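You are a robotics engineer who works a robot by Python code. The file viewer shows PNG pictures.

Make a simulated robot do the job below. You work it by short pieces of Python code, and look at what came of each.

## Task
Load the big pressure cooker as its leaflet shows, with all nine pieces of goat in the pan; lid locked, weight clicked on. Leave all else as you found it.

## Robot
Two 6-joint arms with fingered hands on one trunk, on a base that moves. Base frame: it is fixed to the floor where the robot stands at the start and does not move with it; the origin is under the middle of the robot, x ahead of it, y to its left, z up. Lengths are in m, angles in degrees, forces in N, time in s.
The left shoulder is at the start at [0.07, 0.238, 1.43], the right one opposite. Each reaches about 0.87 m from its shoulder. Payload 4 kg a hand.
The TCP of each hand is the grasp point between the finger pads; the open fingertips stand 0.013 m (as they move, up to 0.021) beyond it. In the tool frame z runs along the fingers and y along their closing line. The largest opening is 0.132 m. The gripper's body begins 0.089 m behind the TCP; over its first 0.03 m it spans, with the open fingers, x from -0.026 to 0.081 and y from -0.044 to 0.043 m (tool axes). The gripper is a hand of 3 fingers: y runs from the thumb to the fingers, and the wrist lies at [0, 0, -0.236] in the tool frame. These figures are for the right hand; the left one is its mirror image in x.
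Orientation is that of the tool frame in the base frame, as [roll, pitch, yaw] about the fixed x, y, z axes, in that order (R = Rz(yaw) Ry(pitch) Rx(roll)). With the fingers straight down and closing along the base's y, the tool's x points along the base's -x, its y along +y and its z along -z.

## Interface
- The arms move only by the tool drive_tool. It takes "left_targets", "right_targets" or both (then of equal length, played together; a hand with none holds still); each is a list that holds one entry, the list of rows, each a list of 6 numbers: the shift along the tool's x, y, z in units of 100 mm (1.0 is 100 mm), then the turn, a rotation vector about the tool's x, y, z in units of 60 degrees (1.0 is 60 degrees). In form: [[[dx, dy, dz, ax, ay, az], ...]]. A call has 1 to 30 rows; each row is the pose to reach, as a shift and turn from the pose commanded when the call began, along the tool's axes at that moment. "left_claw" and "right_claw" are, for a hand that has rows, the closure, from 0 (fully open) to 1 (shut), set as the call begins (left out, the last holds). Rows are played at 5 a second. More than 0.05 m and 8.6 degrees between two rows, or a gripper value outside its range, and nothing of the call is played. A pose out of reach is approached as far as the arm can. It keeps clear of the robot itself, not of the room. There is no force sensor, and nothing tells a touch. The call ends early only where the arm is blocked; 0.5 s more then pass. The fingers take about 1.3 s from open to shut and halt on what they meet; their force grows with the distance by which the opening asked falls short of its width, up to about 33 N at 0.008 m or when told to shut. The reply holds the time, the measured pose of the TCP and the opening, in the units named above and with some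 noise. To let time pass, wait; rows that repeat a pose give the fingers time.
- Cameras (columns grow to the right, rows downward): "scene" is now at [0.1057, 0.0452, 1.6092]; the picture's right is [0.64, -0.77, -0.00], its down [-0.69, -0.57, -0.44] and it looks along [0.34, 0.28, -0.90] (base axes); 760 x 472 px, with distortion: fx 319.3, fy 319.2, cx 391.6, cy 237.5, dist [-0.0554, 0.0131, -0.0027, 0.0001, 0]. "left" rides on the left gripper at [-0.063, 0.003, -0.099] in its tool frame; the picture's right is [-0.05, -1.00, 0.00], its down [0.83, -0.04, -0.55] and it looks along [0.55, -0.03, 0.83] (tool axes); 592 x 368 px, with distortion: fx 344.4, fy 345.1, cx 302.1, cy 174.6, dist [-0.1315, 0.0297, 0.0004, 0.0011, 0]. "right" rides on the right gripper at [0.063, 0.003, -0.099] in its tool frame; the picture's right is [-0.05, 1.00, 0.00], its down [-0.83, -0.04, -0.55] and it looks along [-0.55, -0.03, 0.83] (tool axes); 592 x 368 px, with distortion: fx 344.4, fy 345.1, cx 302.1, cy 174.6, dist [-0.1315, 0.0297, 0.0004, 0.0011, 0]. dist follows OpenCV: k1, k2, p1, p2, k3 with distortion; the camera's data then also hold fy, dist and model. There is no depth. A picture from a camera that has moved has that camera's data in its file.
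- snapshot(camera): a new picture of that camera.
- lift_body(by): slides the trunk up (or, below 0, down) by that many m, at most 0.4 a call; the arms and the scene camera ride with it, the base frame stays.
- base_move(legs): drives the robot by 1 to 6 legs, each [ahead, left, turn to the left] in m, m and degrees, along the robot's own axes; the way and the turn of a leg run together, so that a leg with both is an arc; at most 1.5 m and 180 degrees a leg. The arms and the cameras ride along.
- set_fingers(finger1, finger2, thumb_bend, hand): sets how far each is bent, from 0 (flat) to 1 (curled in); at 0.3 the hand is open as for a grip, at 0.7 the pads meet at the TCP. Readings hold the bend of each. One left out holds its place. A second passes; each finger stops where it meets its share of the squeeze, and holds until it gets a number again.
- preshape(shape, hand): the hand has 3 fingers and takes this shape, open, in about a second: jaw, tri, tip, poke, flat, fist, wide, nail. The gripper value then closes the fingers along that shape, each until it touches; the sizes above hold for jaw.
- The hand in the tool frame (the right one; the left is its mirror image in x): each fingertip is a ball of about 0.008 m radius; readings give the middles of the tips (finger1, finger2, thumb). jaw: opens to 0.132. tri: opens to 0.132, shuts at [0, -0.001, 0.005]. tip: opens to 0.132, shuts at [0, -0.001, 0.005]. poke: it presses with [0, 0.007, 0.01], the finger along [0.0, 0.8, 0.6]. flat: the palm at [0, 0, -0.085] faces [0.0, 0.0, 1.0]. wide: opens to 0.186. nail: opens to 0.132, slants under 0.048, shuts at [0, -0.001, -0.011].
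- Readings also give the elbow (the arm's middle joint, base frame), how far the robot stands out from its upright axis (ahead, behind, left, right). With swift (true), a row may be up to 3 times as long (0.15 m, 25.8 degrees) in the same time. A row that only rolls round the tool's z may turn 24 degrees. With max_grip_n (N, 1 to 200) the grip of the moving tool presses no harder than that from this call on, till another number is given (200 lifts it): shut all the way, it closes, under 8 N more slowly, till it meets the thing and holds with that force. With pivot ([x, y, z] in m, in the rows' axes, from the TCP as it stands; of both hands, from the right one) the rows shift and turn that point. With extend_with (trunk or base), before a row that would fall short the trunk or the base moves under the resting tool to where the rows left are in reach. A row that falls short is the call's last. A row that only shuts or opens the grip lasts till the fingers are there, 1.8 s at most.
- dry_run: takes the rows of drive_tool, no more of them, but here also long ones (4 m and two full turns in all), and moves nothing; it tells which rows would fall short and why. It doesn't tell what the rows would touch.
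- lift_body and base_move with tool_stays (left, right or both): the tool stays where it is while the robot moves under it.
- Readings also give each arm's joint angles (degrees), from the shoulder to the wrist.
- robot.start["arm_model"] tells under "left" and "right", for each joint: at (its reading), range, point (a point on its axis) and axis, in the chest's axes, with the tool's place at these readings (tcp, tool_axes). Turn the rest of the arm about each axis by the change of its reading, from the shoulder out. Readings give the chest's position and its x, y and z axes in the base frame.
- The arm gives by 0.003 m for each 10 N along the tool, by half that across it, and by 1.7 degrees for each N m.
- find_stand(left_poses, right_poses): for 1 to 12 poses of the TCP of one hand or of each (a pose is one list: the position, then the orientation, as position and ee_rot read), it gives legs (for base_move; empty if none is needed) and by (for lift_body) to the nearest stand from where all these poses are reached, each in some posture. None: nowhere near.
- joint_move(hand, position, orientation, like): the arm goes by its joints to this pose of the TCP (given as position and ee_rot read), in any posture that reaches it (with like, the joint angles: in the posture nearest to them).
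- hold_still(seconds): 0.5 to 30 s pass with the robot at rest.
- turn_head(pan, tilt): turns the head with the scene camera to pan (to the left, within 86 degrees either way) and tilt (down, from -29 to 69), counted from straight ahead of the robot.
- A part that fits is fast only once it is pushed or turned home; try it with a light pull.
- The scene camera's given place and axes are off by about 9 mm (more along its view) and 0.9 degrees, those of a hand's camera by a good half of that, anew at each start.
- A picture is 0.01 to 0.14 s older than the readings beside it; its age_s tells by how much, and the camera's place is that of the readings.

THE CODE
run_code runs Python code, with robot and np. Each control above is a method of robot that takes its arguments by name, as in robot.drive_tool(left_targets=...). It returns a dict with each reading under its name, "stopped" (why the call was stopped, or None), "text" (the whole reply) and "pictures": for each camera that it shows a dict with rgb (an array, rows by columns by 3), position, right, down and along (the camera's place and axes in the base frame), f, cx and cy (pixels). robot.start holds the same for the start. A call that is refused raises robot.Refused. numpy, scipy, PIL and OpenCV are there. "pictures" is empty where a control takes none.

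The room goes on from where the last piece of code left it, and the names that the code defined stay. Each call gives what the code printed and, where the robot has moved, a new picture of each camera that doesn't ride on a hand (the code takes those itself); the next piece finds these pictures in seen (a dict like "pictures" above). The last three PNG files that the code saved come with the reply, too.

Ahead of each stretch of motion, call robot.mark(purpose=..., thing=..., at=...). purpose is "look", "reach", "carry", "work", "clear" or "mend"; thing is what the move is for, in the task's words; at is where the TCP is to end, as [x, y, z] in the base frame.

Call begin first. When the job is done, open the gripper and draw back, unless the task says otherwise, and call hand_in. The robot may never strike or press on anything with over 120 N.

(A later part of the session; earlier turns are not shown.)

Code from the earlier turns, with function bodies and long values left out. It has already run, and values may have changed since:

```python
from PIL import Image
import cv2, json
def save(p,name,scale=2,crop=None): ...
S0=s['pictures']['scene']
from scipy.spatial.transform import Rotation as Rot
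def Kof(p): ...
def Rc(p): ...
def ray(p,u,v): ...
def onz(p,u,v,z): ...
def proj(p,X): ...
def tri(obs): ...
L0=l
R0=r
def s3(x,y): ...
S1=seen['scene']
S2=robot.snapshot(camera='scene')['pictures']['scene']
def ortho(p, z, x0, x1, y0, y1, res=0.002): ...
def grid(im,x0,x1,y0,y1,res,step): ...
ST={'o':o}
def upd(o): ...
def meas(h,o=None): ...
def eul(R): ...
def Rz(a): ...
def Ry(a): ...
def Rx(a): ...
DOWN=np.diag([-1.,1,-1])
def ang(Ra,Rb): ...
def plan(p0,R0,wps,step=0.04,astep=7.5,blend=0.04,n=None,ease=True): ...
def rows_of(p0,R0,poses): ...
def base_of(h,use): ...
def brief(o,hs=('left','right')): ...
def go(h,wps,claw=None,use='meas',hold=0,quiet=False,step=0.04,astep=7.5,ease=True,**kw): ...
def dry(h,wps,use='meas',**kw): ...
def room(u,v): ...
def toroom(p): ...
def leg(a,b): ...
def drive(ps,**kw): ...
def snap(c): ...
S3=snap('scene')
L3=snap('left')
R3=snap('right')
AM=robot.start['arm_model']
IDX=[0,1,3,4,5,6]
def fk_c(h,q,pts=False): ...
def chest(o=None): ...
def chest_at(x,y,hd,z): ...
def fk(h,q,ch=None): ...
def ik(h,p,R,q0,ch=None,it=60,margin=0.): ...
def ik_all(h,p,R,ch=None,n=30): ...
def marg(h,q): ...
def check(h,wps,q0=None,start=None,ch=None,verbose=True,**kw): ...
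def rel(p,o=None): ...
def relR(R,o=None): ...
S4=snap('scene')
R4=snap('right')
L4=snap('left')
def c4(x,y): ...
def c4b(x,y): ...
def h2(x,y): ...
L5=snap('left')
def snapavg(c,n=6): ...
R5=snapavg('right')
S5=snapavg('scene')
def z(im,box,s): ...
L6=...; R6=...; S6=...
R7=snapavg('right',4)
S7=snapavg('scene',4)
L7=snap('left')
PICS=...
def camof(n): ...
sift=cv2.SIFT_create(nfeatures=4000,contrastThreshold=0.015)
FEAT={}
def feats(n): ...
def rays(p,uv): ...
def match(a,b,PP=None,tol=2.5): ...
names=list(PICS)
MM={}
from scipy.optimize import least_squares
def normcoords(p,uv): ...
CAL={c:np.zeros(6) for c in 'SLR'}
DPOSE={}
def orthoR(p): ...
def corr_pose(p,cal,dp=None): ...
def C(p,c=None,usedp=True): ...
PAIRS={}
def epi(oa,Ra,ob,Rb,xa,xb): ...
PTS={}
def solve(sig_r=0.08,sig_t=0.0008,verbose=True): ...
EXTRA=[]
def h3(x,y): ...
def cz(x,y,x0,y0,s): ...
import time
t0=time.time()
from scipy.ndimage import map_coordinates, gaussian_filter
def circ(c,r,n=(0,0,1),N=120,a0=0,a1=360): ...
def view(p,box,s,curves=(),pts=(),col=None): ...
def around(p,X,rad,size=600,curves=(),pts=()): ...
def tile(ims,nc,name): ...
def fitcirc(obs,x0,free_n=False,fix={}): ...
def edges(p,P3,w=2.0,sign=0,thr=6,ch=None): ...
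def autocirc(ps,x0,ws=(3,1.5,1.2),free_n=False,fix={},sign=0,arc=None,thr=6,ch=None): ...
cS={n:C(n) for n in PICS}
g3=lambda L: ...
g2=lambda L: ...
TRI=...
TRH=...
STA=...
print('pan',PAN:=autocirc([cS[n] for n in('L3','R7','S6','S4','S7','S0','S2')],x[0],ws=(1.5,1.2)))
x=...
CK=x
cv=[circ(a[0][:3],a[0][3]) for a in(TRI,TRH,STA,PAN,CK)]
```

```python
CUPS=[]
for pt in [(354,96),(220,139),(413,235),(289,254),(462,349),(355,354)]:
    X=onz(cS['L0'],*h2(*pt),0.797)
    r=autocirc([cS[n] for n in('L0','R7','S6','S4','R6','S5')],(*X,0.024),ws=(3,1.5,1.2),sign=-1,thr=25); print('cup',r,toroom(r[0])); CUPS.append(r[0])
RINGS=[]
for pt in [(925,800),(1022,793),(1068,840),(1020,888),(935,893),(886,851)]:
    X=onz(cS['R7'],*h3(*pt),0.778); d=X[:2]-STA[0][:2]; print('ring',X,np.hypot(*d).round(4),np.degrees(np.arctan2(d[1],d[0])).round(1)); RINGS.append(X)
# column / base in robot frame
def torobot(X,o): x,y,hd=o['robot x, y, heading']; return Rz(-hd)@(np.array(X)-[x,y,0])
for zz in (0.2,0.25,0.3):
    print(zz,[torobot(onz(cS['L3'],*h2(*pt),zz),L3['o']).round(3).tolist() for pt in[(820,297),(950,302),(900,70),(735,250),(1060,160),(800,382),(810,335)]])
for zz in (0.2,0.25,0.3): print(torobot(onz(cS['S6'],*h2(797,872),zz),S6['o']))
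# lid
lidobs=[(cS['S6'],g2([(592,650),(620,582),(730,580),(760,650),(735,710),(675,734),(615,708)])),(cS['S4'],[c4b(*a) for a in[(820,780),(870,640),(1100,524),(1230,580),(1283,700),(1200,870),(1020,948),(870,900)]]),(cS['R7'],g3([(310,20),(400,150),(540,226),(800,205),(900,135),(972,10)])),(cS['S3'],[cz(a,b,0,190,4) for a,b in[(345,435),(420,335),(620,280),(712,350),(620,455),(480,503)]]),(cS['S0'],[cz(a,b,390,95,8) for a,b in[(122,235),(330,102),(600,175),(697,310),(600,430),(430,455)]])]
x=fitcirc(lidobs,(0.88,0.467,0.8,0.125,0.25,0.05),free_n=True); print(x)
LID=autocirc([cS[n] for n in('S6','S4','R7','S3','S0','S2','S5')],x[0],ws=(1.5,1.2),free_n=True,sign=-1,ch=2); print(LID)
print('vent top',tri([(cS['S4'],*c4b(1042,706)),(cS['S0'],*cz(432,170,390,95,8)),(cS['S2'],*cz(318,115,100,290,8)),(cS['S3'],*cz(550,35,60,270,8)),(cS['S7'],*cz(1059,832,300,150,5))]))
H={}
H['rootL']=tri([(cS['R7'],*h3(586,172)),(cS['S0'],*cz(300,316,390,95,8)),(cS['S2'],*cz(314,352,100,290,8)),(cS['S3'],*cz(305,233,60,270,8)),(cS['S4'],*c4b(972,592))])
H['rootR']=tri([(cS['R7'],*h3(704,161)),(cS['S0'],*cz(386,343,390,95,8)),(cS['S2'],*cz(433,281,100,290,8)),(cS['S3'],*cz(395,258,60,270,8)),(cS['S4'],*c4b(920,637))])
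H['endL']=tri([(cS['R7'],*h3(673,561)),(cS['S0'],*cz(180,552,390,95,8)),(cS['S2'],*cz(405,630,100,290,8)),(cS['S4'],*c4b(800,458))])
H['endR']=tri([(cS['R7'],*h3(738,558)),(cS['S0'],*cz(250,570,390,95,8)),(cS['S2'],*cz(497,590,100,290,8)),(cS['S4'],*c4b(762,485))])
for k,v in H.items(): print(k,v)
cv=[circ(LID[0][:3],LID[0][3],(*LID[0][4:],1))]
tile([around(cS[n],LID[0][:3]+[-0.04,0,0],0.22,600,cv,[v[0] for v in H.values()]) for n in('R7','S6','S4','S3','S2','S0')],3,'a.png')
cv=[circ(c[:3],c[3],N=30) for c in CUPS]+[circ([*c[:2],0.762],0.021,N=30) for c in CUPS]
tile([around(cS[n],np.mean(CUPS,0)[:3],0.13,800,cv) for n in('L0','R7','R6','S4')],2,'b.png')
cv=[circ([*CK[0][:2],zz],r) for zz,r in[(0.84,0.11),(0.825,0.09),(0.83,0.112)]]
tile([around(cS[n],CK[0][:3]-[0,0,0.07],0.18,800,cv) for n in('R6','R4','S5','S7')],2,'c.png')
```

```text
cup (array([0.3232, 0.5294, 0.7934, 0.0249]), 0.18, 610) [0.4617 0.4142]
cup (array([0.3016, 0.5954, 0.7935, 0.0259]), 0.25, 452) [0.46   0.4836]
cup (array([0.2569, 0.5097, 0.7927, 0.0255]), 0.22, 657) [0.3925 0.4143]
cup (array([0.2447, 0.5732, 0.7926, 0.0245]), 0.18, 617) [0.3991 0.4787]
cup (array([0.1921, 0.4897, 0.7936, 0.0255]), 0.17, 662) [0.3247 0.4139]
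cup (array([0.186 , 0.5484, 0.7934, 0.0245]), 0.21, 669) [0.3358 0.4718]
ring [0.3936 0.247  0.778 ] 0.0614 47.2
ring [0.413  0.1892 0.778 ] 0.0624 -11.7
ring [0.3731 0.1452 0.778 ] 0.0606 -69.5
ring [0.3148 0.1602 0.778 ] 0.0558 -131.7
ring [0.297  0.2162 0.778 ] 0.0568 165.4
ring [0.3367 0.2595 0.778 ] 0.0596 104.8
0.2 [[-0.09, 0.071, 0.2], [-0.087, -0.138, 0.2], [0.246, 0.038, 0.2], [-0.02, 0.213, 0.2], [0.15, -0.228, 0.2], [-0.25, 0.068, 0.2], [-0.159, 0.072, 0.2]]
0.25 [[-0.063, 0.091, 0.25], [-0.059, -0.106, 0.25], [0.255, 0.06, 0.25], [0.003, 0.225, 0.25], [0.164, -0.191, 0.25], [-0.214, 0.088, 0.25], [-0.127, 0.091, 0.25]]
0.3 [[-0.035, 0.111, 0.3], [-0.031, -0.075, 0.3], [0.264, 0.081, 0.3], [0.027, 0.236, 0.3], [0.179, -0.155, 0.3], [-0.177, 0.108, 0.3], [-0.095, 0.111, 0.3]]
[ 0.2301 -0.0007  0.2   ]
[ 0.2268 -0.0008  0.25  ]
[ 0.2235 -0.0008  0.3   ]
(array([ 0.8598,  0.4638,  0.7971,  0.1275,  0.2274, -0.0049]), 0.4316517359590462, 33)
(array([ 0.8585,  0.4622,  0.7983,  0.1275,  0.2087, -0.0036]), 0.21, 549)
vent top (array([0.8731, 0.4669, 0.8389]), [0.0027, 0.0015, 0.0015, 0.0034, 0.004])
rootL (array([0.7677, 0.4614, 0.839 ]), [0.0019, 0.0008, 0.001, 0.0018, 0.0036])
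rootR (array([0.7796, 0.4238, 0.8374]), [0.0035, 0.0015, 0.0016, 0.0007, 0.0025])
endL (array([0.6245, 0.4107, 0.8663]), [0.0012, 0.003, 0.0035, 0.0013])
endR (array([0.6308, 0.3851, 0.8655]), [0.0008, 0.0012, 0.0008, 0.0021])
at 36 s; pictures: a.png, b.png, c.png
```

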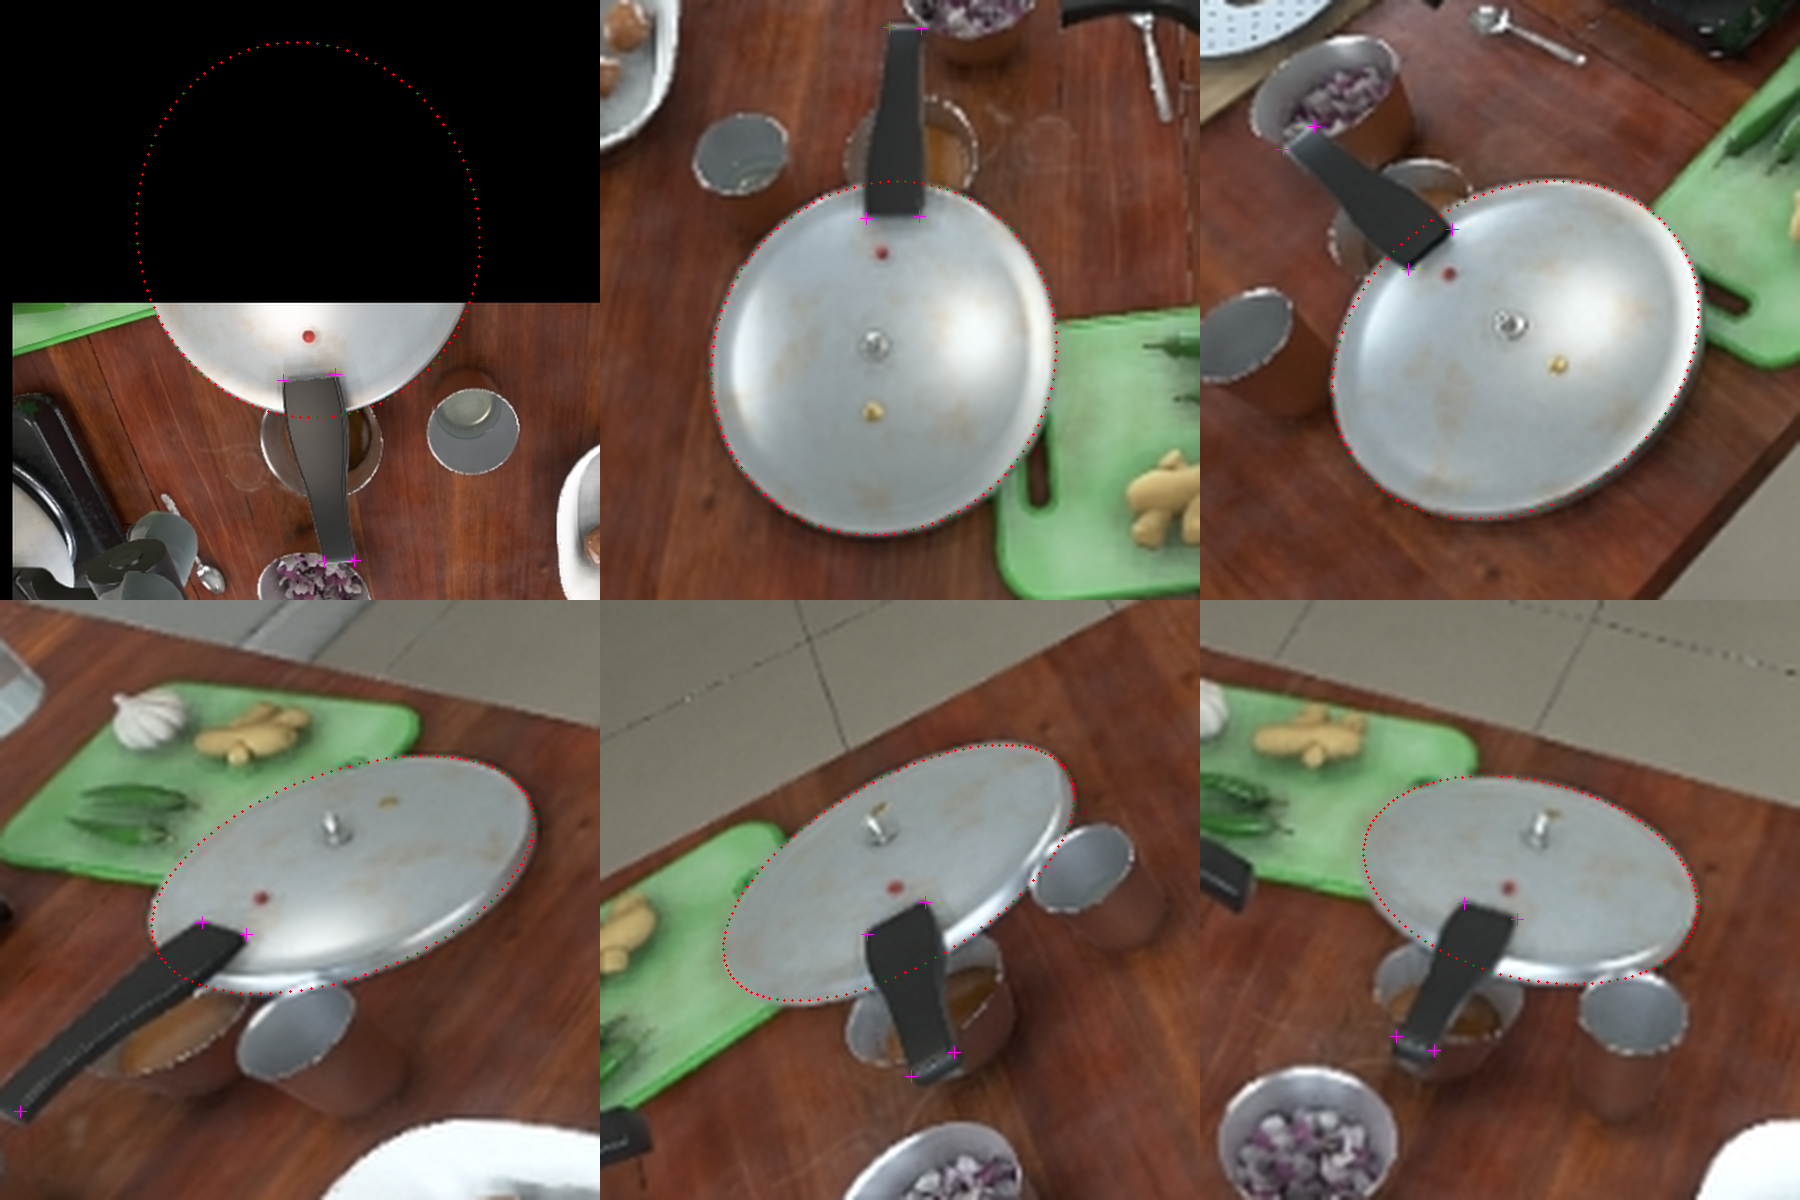

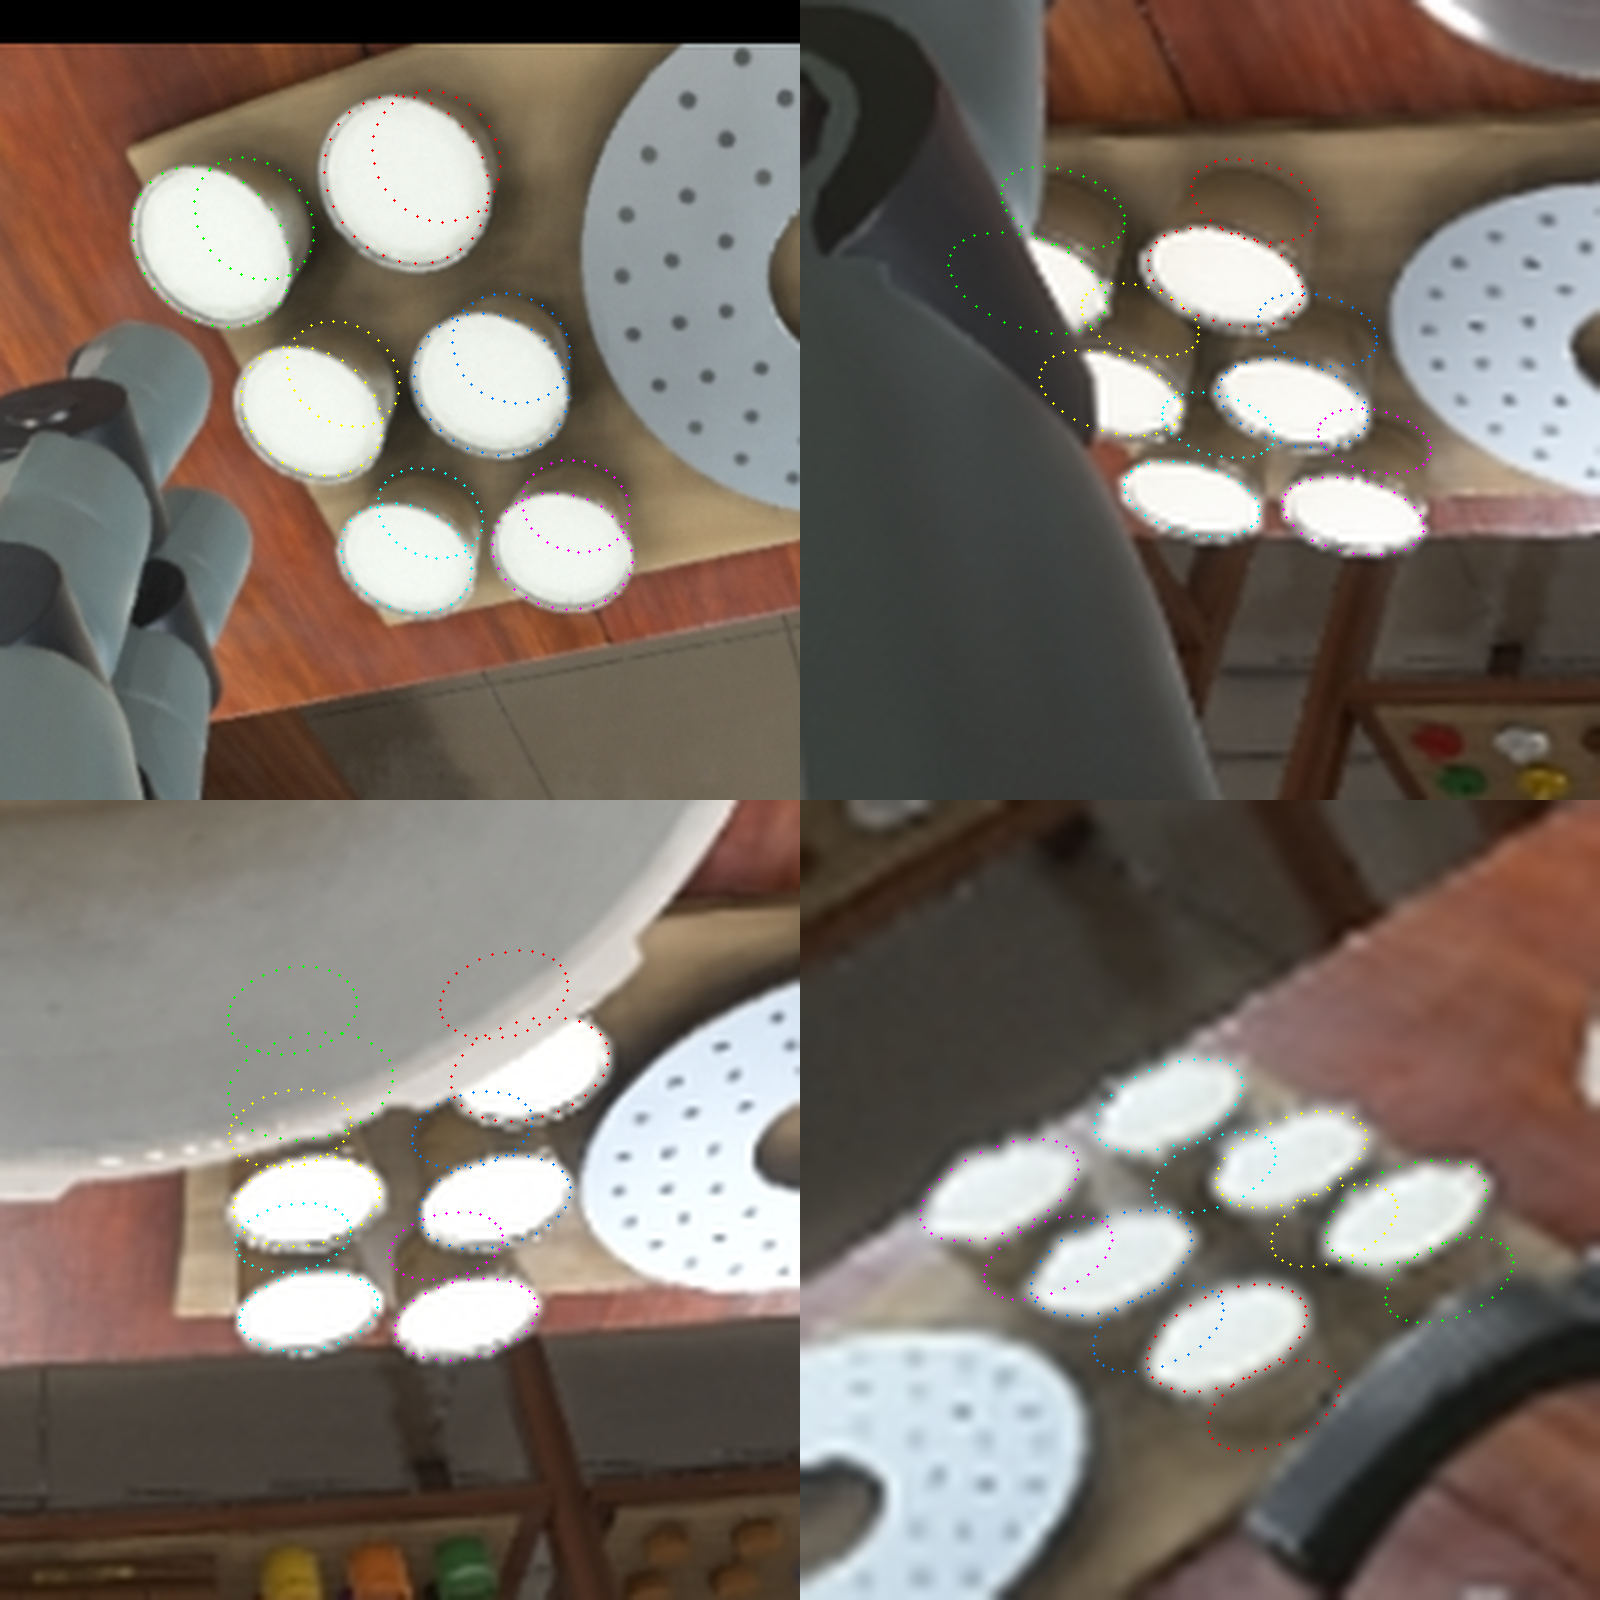

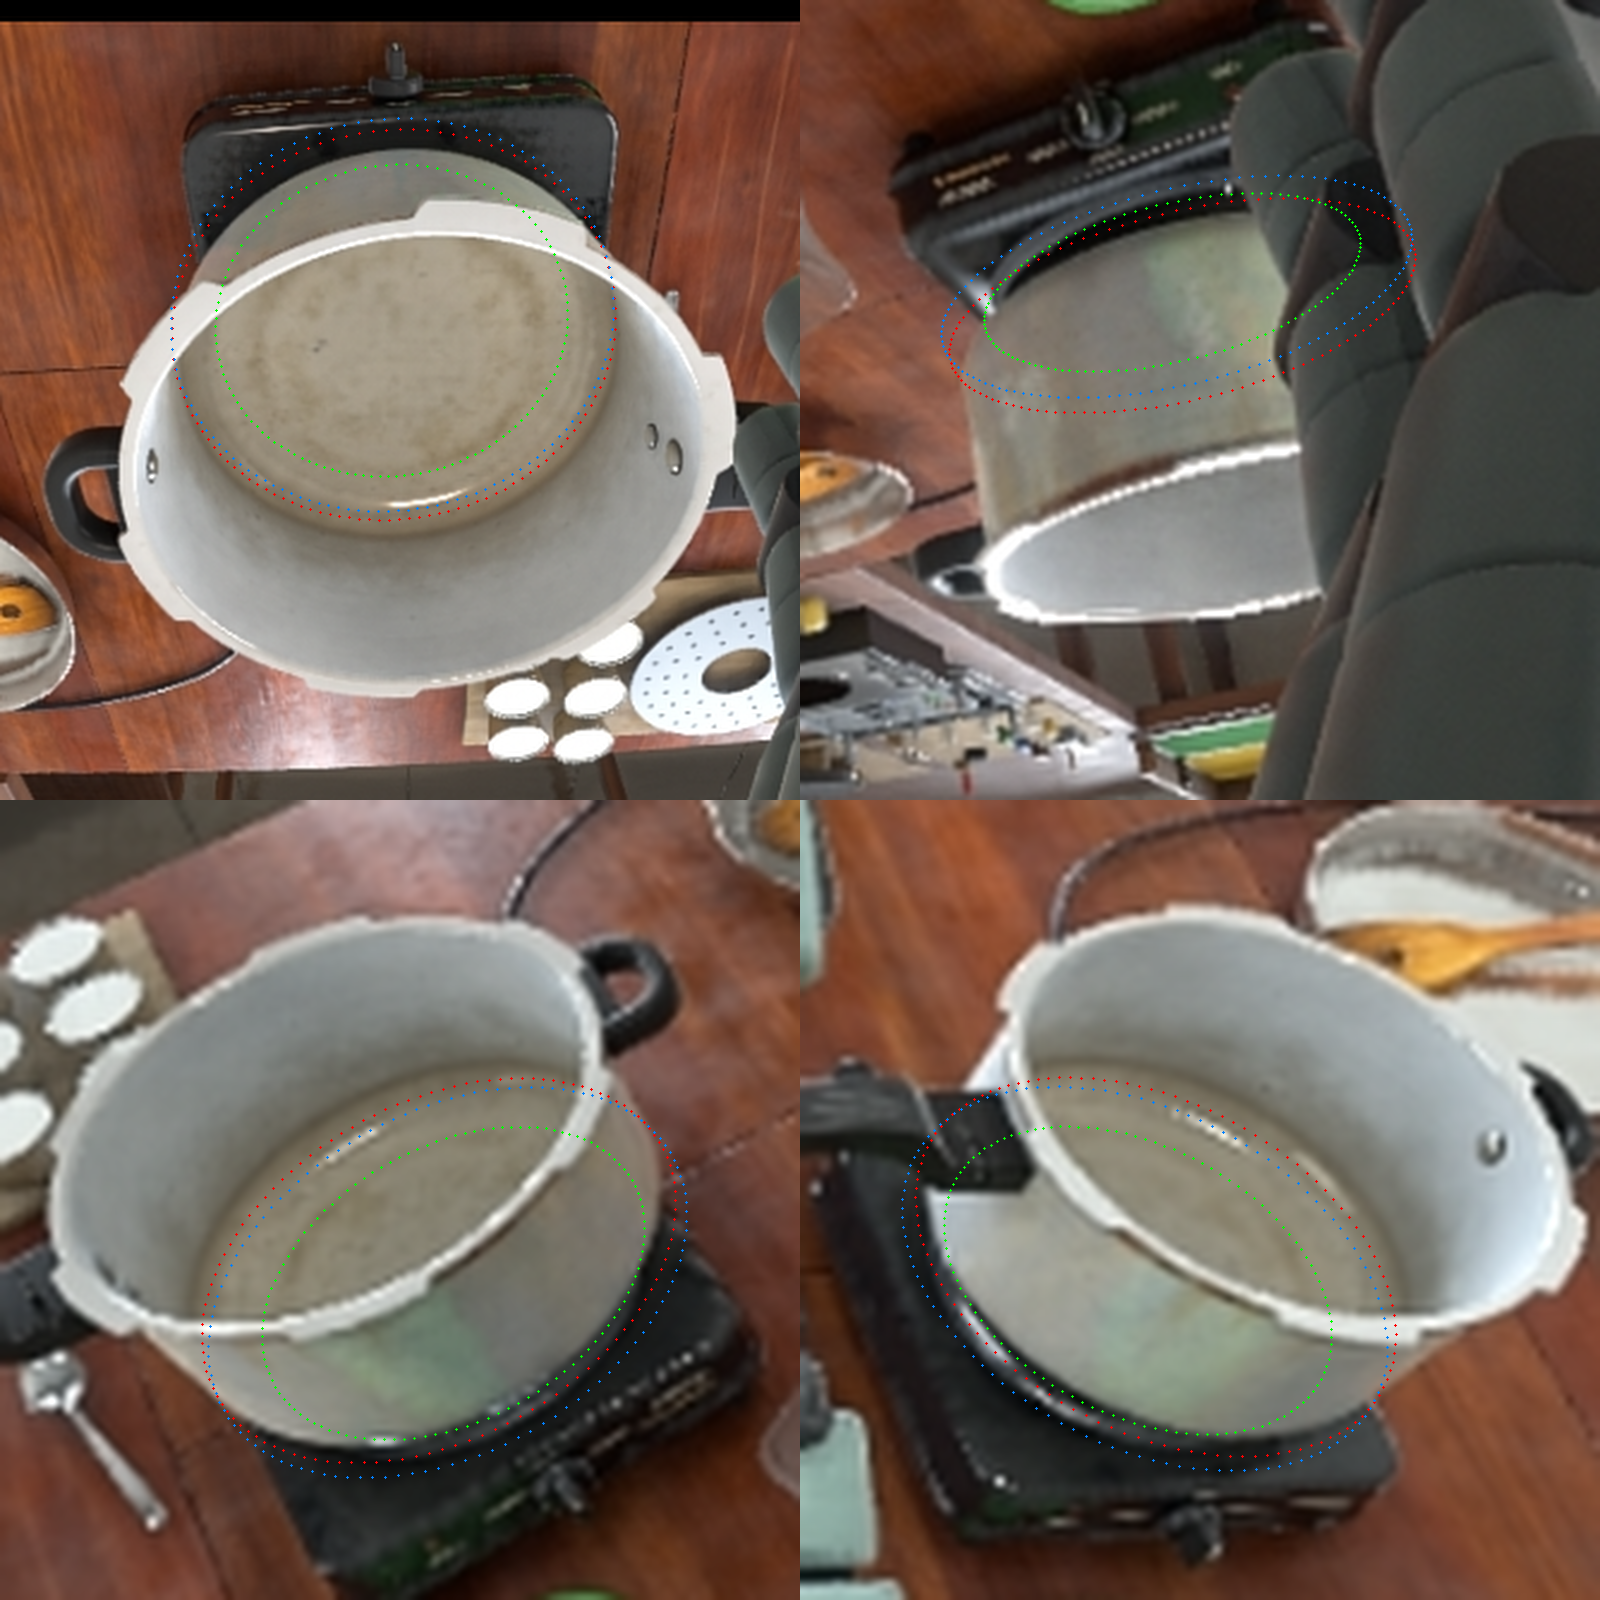

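```python
def rx(a): c,s=np.cos(a),np.sin(a); return np.array([[1,0,0],[0,c,-s],[0,s,c]])
def ry(a): c,s=np.cos(a),np.sin(a); return np.array([[c,0,s],[0,1,0],[-s,0,c]])
def rz(a): c,s=np.cos(a),np.sin(a); return np.array([[c,-s,0],[s,c,0],[0,0,1]])
R00={h:fk_c(h,np.zeros(7))[1] for h in('left','right')}
A1=np.array([0.0305,-0.3205]); A2=np.array([-0.030,-0.3155])
def aik(h,p,R,base,cz=1.489,flip=False,br=0):
    """analytic IK (degrees) or None; base=(x,y,hdg)"""
    sg=1 if h=='left' else -1
    Rb=rz(np.radians(base[2])); Rt=Rb.T@R; w=Rb.T@(np.array(p)-R[:,2]*0.236-np.array([base[0],base[1],cz]))-np.array([0.069,sg*0.2375+0.001,0.0])
    l1,l2=np.linalg.norm(A1),np.linalg.norm(A2); c=(w@w-l1*l1-l2*l2)/(2*l1*l2)
    if abs(c)>1: return None
    q4=np.arccos(c)+np.arctan2(A1[0],-A1[1])-np.arctan2(A2[0],-A2[1])
    a=np.array([A1[0],0,A1[1]])+ry(-q4)@np.array([A2[0],0,A2[1]])
    s=sg*w[1]/(-a[2])
    if abs(s)>1: return None
    q2=np.arcsin(s) if br==0 else np.pi-np.arcsin(s); b=rx(sg*q2)@a
    q1=np.arctan2(w[0],-w[2])-np.arctan2(b[0],-b[2]); q1=(q1+np.pi/2)%(2*np.pi)-np.pi/2
    M=(ry(-q1)@rx(sg*q2)@ry(-q4)).T@Rt@R00[h].T    # = rz(sg q5) ry(-q6) rz(sg q7)
    bb=np.arccos(np.clip(M[2,2],-1,1)); al=np.arctan2(M[1,2],M[0,2]); ga=np.arctan2(M[2,1],-M[2,0])
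    if flip: bb=-bb; al+=np.pi; ga+=np.pi
    wr=lambda x:(x+np.pi)%(2*np.pi)-np.pi
    return np.degrees([q1,q2,0,q4,wr(sg*al),-bb,wr(sg*ga)])
RG=np.array(AM['left']['range'])
def mg(q,roll=True):
    if q is None: return -99
    idx=IDX if roll else IDX[:-1]
    m=min(min(q[i]-RG[i,0],RG[i,1]-q[i]) for i in idx)
    return min(m,(q[3]-22)/1.5,(80-q[1]) if q[1]<90 else 99)
o=ST['o']
for h in('left','right'): print(aik(h,*meas(h),o['robot x, y, heading'],o['chest position'][2]),o[h+'_joint angles'])
def B(u,v,hd): p=room(u,v); return (p[0],p[1],hd+16.7)
def score(h,pts,b,cz): return min(mg(aik(h,p,DOWN,b,cz),False) for p in pts)
ck=np.array([0.5505,0.7715]); dish=np.array([0.70,0.065])
ckp=lambda zs,r=0:[(ck[0]+r*np.cos(a),ck[1]+r*np.sin(a),zz) for zz in zs for a in (np.arange(6)*np.pi/3 if r else [0])]
T=dict(trivet=[(0.294,0.390,0.775),(0.294,0.39,0.9)]+ckp((1.01,0.85)),
 stand=[(0.352,0.202,0.79),(0.352,0.202,0.9)]+ckp((1.02,0.93)),
 cups=[(*c[:2],zz) for c in CUPS for zz in(0.78,0.88)]+ckp((1.0,0.935),0.06),
 panpick=[(0.411,0.013,0.79),(0.411,0.013,0.95)], panplace=ckp((1.03,0.88)),
 goat=[(dish[0]+a,dish[1]+b_,zz) for a in(-.06,.06) for b_ in(-.06,.06) for zz in(0.77,0.9)]+[(0.411+a,0.013+b_,zz) for a in(-.05,.05) for b_ in(-.05,.05) for zz in(0.78,0.9)])
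def colclear(u,v,hd):
    c=[(np.array([u,v])+Rz(hd)[:2,:2]@np.array(k))[0] for k in[(-0.06,0.1),(-0.06,-0.1),(-0.17,0.1),(-0.17,-0.1)]]; return 0.25-max(c)
res=[]
for u in (0.05,0.1,0.15,0.2):
  for v in np.arange(-0.2,0.66,0.05):
    for hd in range(-50,51,10):
        if colclear(u,v,hd)<0.07: continue
        b=B(u,v,hd); s={(h[0],k):score(h,T[k],b,1.489) for h in('left','right') for k in T}; res.append(((u,round(v,2),hd),s))
def best(keys,n=5):
    r=sorted(res,key=lambda x:-min(x[1][k] for k in keys))[:n]; print(keys); 
    for a,s in r: print('   ',tuple(map(float,a)),round(min(s[k] for k in keys),1))
best([('l','trivet'),('l','stand'),('l','cups'),('l','panplace')])
best([('l','trivet'),('l','stand'),('l','cups'),('l','panplace'),('l','panpick')])
best([('l','trivet'),('l','stand'),('l','cups'),('l','panplace'),('l','panpick'),('r','goat')])
best([('r','trivet'),('r','stand'),('r','cups'),('r','panplace'),('r','panpick')])
best([('r','trivet'),('r','stand'),('r','cups'),('r','panplace')])
best([('l','trivet'),('r','goat')])
best([('l','trivet'),('r','goat'),('l','panpick'),('l','panplace')])
best([('r','stand'),('l','cups'),('r','panplace')])
```

```text
[-22.6269  66.1472   0.     117.6165  59.0257 -80.3335 115.4554] [-24.2, 68.8, 0.0, 117.7, 60.5, -77.9, 116.3]
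[  27.6845    1.4107    0.       89.4429    1.6136 -114.271   -90.1222] [27.0, 0.9, 0.0, 90.8, 1.2, -114.8, -89.8]
[('l', 'trivet'), ('l', 'stand'), ('l', 'cups'), ('l', 'panplace')]
    (0.1, 0.3, -30.0) -17.9
    (0.15, 0.35, -30.0) -23.9
    (0.15, 0.3, -30.0) -24.8
    (0.15, 0.2, -20.0) -27.9
    (0.15, 0.3, -20.0) -29.0
[('l', 'trivet'), ('l', 'stand'), ('l', 'cups'), ('l', 'panplace'), ('l', 'panpick')]
    (0.05, -0.2, -50.0) -99
    (0.05, -0.2, -40.0) -99
    (0.05, -0.2, -30.0) -99
    (0.05, -0.2, -20.0) -99
    (0.05, -0.2, -10.0) -99
[('l', 'trivet'), ('l', 'stand'), ('l', 'cups'), ('l', 'panplace'), ('l', 'panpick'), ('r', 'goat')]
    (0.05, -0.2, -50.0) -99
    (0.05, -0.2, -40.0) -99
    (0.05, -0.2, -30.0) -99
    (0.05, -0.2, -20.0) -99
    (0.05, -0.2, -10.0) -99
[('r', 'trivet'), ('r', 'stand'), ('r', 'cups'), ('r', 'panplace'), ('r', 'panpick')]
    (0.15, 0.45, 40.0) -90.1
    (0.05, -0.2, -50.0) -99
    (0.05, -0.2, -40.0) -99
    (0.05, -0.2, -30.0) -99
    (0.05, -0.2, -20.0) -99
[('r', 'trivet'), ('r', 'stand'), ('r', 'cups'), ('r', 'panplace')]
    (0.2, 0.6, 10.0) -6.4
    (0.2, 0.65, 10.0) -7.2
    (0.15, 0.65, 20.0) -13.1
    (0.1, 0.65, 30.0) -13.5
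    (0.15, 0.6, 20.0) -15.4
[('l', 'trivet'), ('r', 'goat')]
    (0.05, -0.2, -50.0) -99
    (0.05, -0.2, -40.0) -99
    (0.05, -0.2, -30.0) -99
    (0.05, -0.2, -20.0) -99
    (0.05, -0.2, -10.0) -99
[('l', 'trivet'), ('r', 'goat'), ('l', 'panpick'), ('l', 'panplace')]
    (0.05, -0.2, -50.0) -99
    (0.05, -0.2, -40.0) -99
    (0.05, -0.2, -30.0) -99
    (0.05, -0.2, -20.0) -99
    (0.05, -0.2, -10.0) -99
[('r', 'stand'), ('l', 'cups'), ('r', 'panplace')]
    (0.05, -0.2, -50.0) -99
    (0.05, -0.2, -40.0) -99
    (0.05, -0.2, -30.0) -99
    (0.05, -0.2, -20.0) -99
    (0.05, -0.2, -10.0) -99
at 36 s; pictures: none, as the robot has not moved
```

```python
def mg(q,roll=True):
    if q is None: return -99
    idx=[0,1,4,5]+([6] if roll else [])
    m=min(min(q[i]-RG[i,0],RG[i,1]-q[i]) for i in idx)
    return min(m,(q[3]-20)/2,RG[3,1]-q[3],(84-q[1]) if q[1]<90 else 99)
for zz in (0.78,0.86,0.94,1.0,1.05):
    print('z',zz,' y from +0.75 (left) to -0.1')
    for x in np.arange(0.7,0.04,-0.05):
        print('%.2f'%x,' '.join(('%3d'%min(mg(aik('left',(x,y,zz),DOWN,(0,0,0),1.493),False),30) if mg(aik('left',(x,y,zz),DOWN,(0,0,0),1.493),False)>=0 else '  .') for y in np.arange(0.75,-0.11,-0.05)))
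```

```text
z 0.78  y from +0.75 (left) to -0.1
0.70   .   .   .   .   .   .   .   .   .   .   .   .   .   .   .   .   .   .
0.65   .   .   .   .   .   .   .   .   .   .   .   .   .   .   .   .   .   .
0.60   .   .   .   .   .   .   .   .   .   .   .   .   .   .   .   .   .   .
0.55   .   .   .   .   .   .   .   .   .   .   .   .   .   .   .   .   .   .
0.50   .   .   .   .   .   .   .   .   .   .   .   .   .   .   .   .   .   .
0.45   .   .   .   .   .   .   .   4   9  11  12  12  10   6   .   .   .   .
0.40   .   .   .   .   .   0  10  14  17  19  20  18  13   8   3   .   .   .
0.35   .   .   .   .   1  12  17  20  23  24  24  18  12   6   1   .   .   .
0.30   .   .   .   .  11  17  22  25  27  28  24  17  10   4   .   .   .   .
0.25   .   .   .   7  16  21  25  28  30  30  24  17   9   3   .   .   .   .
0.20   .   .   .  11  19  24  28  30  30  30  24  16   9   1   .   .   .   .
0.15   .   .   1  14  21  26  29  30  30  29  24  16   8   0   .   .   .   .
0.10   .   .   4  15  22  26  24  23  23  23  23  16   7   0   .   .   .   .
0.05   .   .   4  15  22  20  18  17  17  17  17  16   7   0   .   .   .   .
z 0.86  y from +0.75 (left) to -0.1
0.70   .   .   .   .   .   .   .   .   .   .   .   .   .   .   .   .   .   .
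0.65   .   .   .   .   .   .   .   .   .   .   .   .   .   .   .   .   .   .
0.60   .   .   .   .   .   .   .   .   .   .   .   .   .   .   .   .   .   .
0.55   .   .   .   .   .   .   .   .   2   6   7   7   5   .   .   .   .   .
0.50   .   .   .   .   .   .   8  13  16  18  18  18  13   8   3   0   .   .
0.45   .   .   .   .   3  12  18  21  23  25  24  18  11   6   1   .   .   .
0.40   .   .   .   4  14  20  24  27  29  30  24  17  10   3   .   .   .   .
0.35   .   .   .  13  20  25  29  30  30  30  24  16   8   1   .   .   .   .
0.30   .   .  10  19  25  29  30  30  30  30  25  15   6   .   .   .   .   .
0.25   .   1  15  22  28  30  30  30  30  30  25  14   4   .   .   .   .   .
0.20   .   8  18  25  30  28  28  28  29  29  25  14   2   .   .   .   .   .
0.15   .  11  20  23  20  18  18  19  20  21  21  13   1   .   .   .   .   .
0.10   .  12  21  14  10   9  10  11  12  13  14  13   0   .   .   .   .   .
0.05   .  13  14   7   3   2   2   4   5   6   6   6   0   .   .   .   .   .
z 0.94  y from +0.75 (left) to -0.1
0.70   .   .   .   .   .   .   .   .   .   .   .   .   .   .   .   .   .   .
0.65   .   .   .   .   .   .   .   .   .   .   .   .   .   .   .   .   .   .
0.60   .   .   .   .   .   .   .   .   5   8   9   9   7   2   .   .   .   .
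0.55   .   .   .   .   .   3  11  15  18  20  21  18  12   7   3   .   .   .
0.50   .   .   .   .   9  16  21  24  24  23  22  17  11   5   .   .   .   .
0.45   .   .   .  11  19  24  27  25  22  20  19  16   9   1   .   .   .   .
0.40   .   .  10  19  25  29  30  26  22  20  18  15   6   .   .   .   .   .
0.35   .   6  17  24  30  30  30  29  24  20  19  14   3   .   .   .   .   .
0.30   .  13  22  23  25  28  30  30  28  23  20  12   .   .   .   .   .   .
0.25   5  18  16  13  13  18  26  30  26  23  22  10   .   .   .   .   .   .
0.20  10  14   6   .   .   .  12  18  21  19  18   9   .   .   .   .   .   .
0.15  13   7   .   .   .   .   .   5  11  14  14   7   .   .   .   .   .   .
0.10  14   .   .   .   .   .   .   .   1   5   6   6   .   .   .   .   .   .
0.05   9   .   .   .   .   .   .   .   .   .   .   .   .   .   .   .   .   .
z 1.0  y from +0.75 (left) to -0.1
0.70   .   .   .   .   .   .   .   .   .   .   .   .   .   .   .   .   .   .
0.65   .   .   .   .   .   .   .   .   .   .   1   0   .   .   .   .   .   .
0.60   .   .   .   .   .   .   6  12  15  17  17  17  13   8   4   0   .   .
0.55   .   .   .   .   5  14  19  20  18  16  16  16  11   5   0   .   .   .
0.50   .   .   .   9  17  23  20  17  14  12  11  12   9   2   .   .   .   .
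0.45   .   .  10  19  25  24  20  16  13  10   9   9   6   .   .   .   .   .
0.40   .   8  18  25  30  28  24  18  13   9   7   8   2   .   .   .   .   .
0.35   .  15  21  20  21  24  30  24  16  11   8   9   .   .   .   .   .   .
0.30  10  15   7   .   .   3  16  26  22  14   9   9   .   .   .   .   .   .
0.25  13   .   .   .   .   .   .  12  16  13  12   6   .   .   .   .   .   .
0.20   1   .   .   .   .   .   .   .  11   8   6   2   .   .   .   .   .   .
0.15   .   .   .   .   .   .   .   .   .   4   3   .   .   .   .   .   .   .
0.10   .   .   .   .   .   .   .   .   .   .   0   .   .   .   .   .   .   .
0.05   .   .   .   .   .   .   .   .   .   .   .   .   .   .   .   .   .   .
z 1.05  y from +0.75 (left) to -0.1
0.70   .   .   .   .   .   .   .   .   .   .   .   .   .   .   .   .   .   .
0.65   .   .   .   .   .   .   .   .   6   9  10  10   8   3   .   .   .   .
0.60   .   .   .   .   .   6  13  17  16  14  13  14  12   7   2   .   .   .
0.55   .   .   .   0  12  19  15  12  10   8   7   7   9   4   .   .   .   .
0.50   .   .   4  15  20  16  13   9   6   4   3   3   5   0   .   .   .   .
0.45   .   3  16  23  21  18  14   9   5   2   0   1   3   .   .   .   .   .
0.40   .  14  22  23  24  26  20  13   6   1   .   .   .   .   .   .   .   .
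0.35   9  16   9   3   0   7  18  23  11   2   .   0   .   .   .   .   .   .
0.30  12   .   .   .   .   .   .   8  15   7   .   2   .   .   .   .   .   .
0.25   .   .   .   .   .   .   .   .   8   5   3   0   .   .   .   .   .   .
0.20   .   .   .   .   .   .   .   .   .   .   .   .   .   .   .   .   .   .
0.15   .   .   .   .   .   .   .   .   .   .   .   .   .   .   .   .   .   .
0.10   .   .   .   .   .   .   .   .   .   .   .   .   .   .   .   .   .   .
0.05   .   .   .   .   .   .   .   .   .   .   .   .   .   .   .   .   .   .
at 36 s; pictures: none, as the robot has not moved
```

```python
for n,pt in [('S3',(308,379)),('S3',(313,370)),('S3',(298,377)),('S7',(381,411)),('S7',(396,410)),('S6',(289,410)),('S2',(381,458)),('S2',(393,447))]:
    print(n,pt,toroom(onz(cS[n],*pt,0)))
print('bench',[toroom(onz(cS['S6'],*h2(*pt),0.755)) for pt in[(985,130),(1030,300),(1305,328)]],[toroom(onz(cS['S6'],*h2(*pt),0)) for pt in[(957,322),(930,305)]])
b=(0.56,0.86,-0.08,0.22)
tile([grid(ortho(cS[n],0.775,*b,0.0005)[:600,:600],*b,0.0005,0.05) for n in('R7','S7','S6','S2','S3','S0')],3,'a.png')
```

```text
S3 (308, 379) [ 1.0256 -0.2153]
S3 (313, 370) [ 1.0743 -0.2221]
S3 (298, 377) [ 1.0223 -0.1617]
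S7 (381, 411) [ 1.0993 -0.2142]
S7 (396, 410) [ 1.0954 -0.1426]
S6 (289, 410) [ 1.0941 -0.152 ]
S2 (381, 458) [ 0.3088 -0.1459]
S2 (393, 447) [ 0.306  -0.2129]
bench [array([-0.692 ,  0.9701]), array([0.1275, 0.9175]), array([0.226 , 1.5186])] [array([-0.6887,  1.0291]), array([-0.7951,  0.9354])]
at 36 s; pictures: a.png
```

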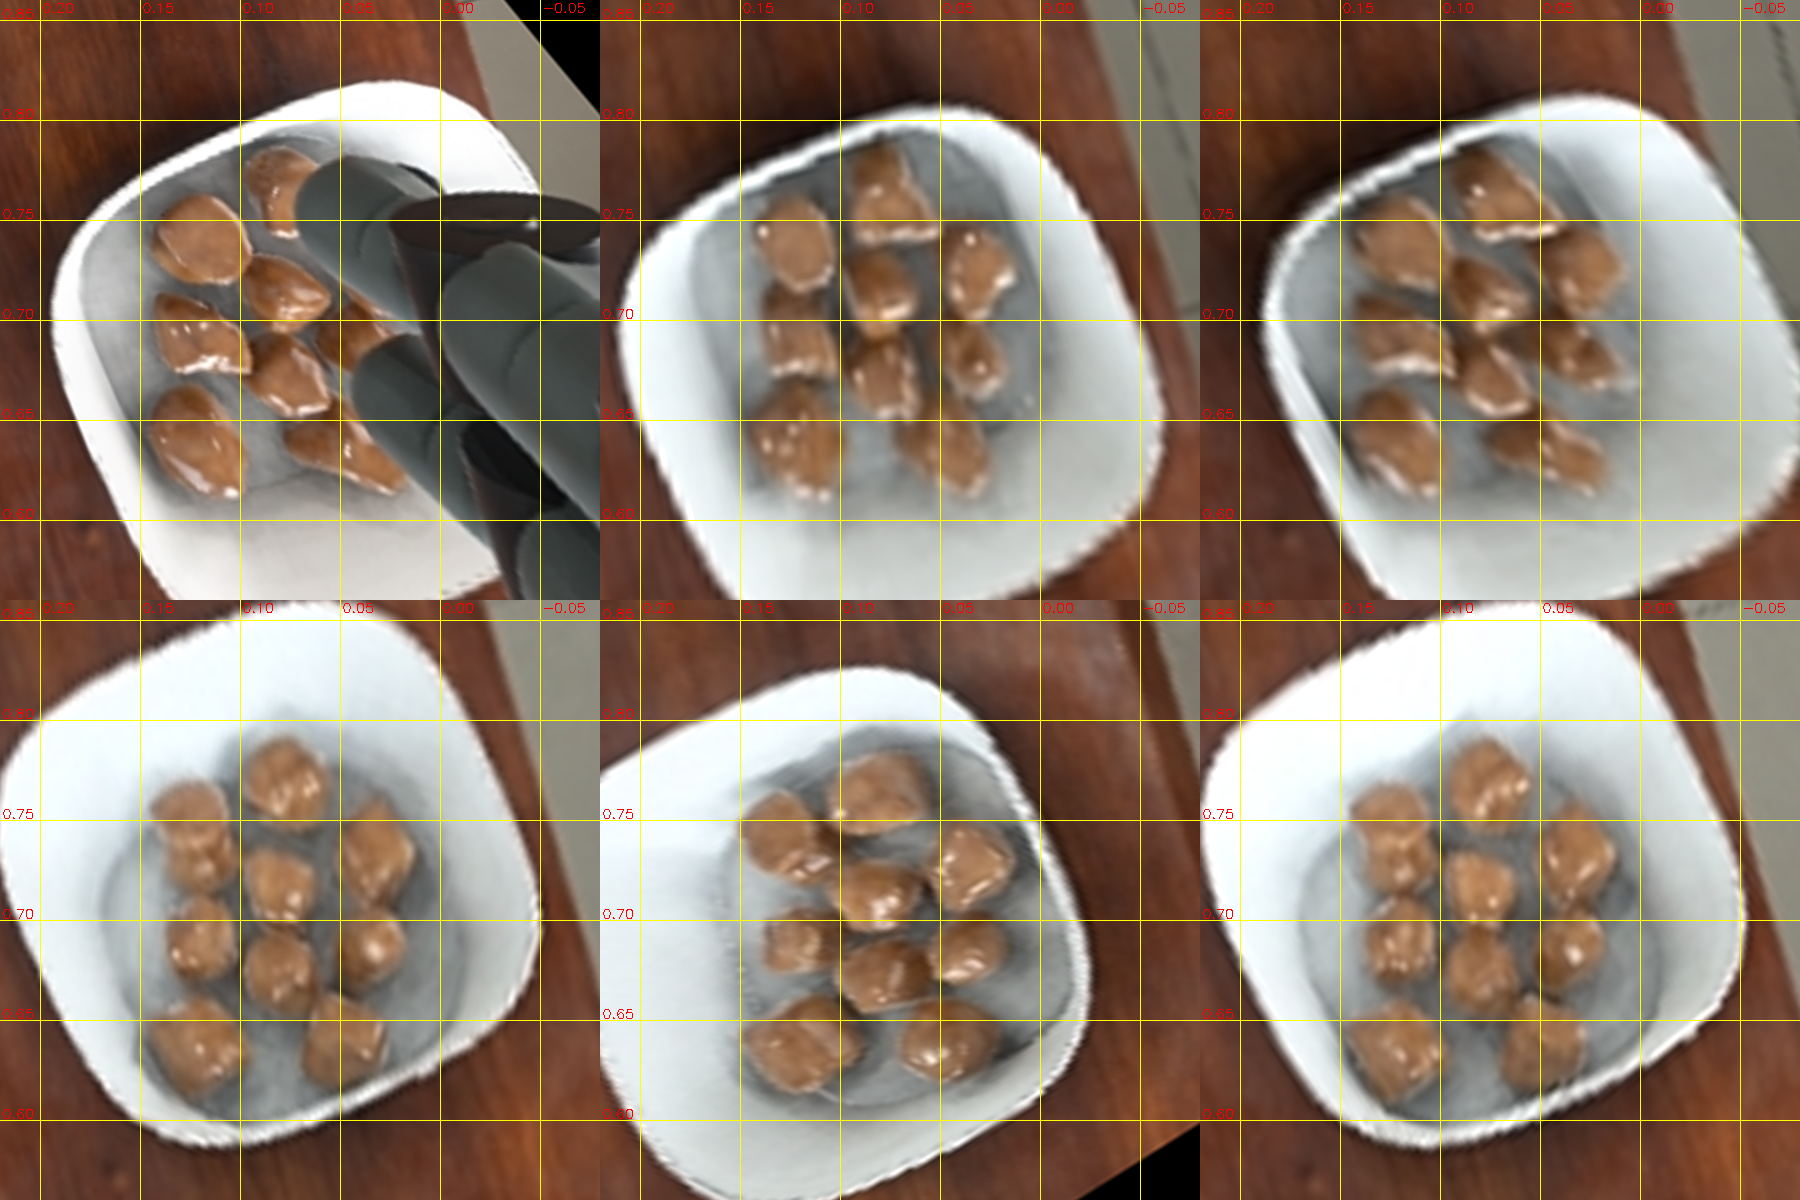

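```python
robot.mark(purpose='reach',thing='pieces of goat',at=[0.47,-0.05,0.97])
drive([B(1.33,-0.58,140),B(0.87,-0.53,90)])
upd(robot.lift_body(by=-0.08))
o=upd(robot.turn_head(pan=15,tilt=62)); brief(o)
def take(n,c,k=3):
    p=snapavg(c,k) if k>1 else snap(c); PICS[n]=p; cS[n]=C(n); return cS[n]
take('S8','scene'); take('L8','left'); take('R8','right')
save(PICS['L8'],'a.png'); save(PICS['R8'],'b.png'); save(PICS['S8'],'c.png',4,(150,150,550,420))
```

```text
legs [[-0.045, 0.462, -39.4], [0.247, 0.409, -50.0]]
t 41.7 stopped None base [0.9883, -0.2585, 107.2] chestz 1.4887
  left [0.4789, -0.0588, 1.0522] [-179.8, -0.3, -73.0] gap 0.1321 q [-24.2, 68.8, 0.0, 117.5, 60.5, -77.8, 116.2]
  right [1.0544, 0.3385, 1.0997] [179.8, 2.8, -73.1] gap 0.1322 q [27.0, 0.8, 0.0, 90.8, 1.1, -114.8, -89.8]
t 44.5 stopped None base [0.9883, -0.2585, 107.2] chestz 1.4092
  left [0.4783, -0.0602, 0.9728] [-179.9, -0.2, -73.0] gap 0.1321 q [-24.3, 69.0, 0.0, 117.5, 60.7, -77.6, 116.2]
  right [1.054, 0.3374, 1.0209] [179.7, 2.8, -73.1] gap 0.1322 q [27.0, 0.8, 0.0, 90.8, 1.1, -114.8, -89.8]
at 44 s; pictures: scene, a.png, b.png, c.png
```

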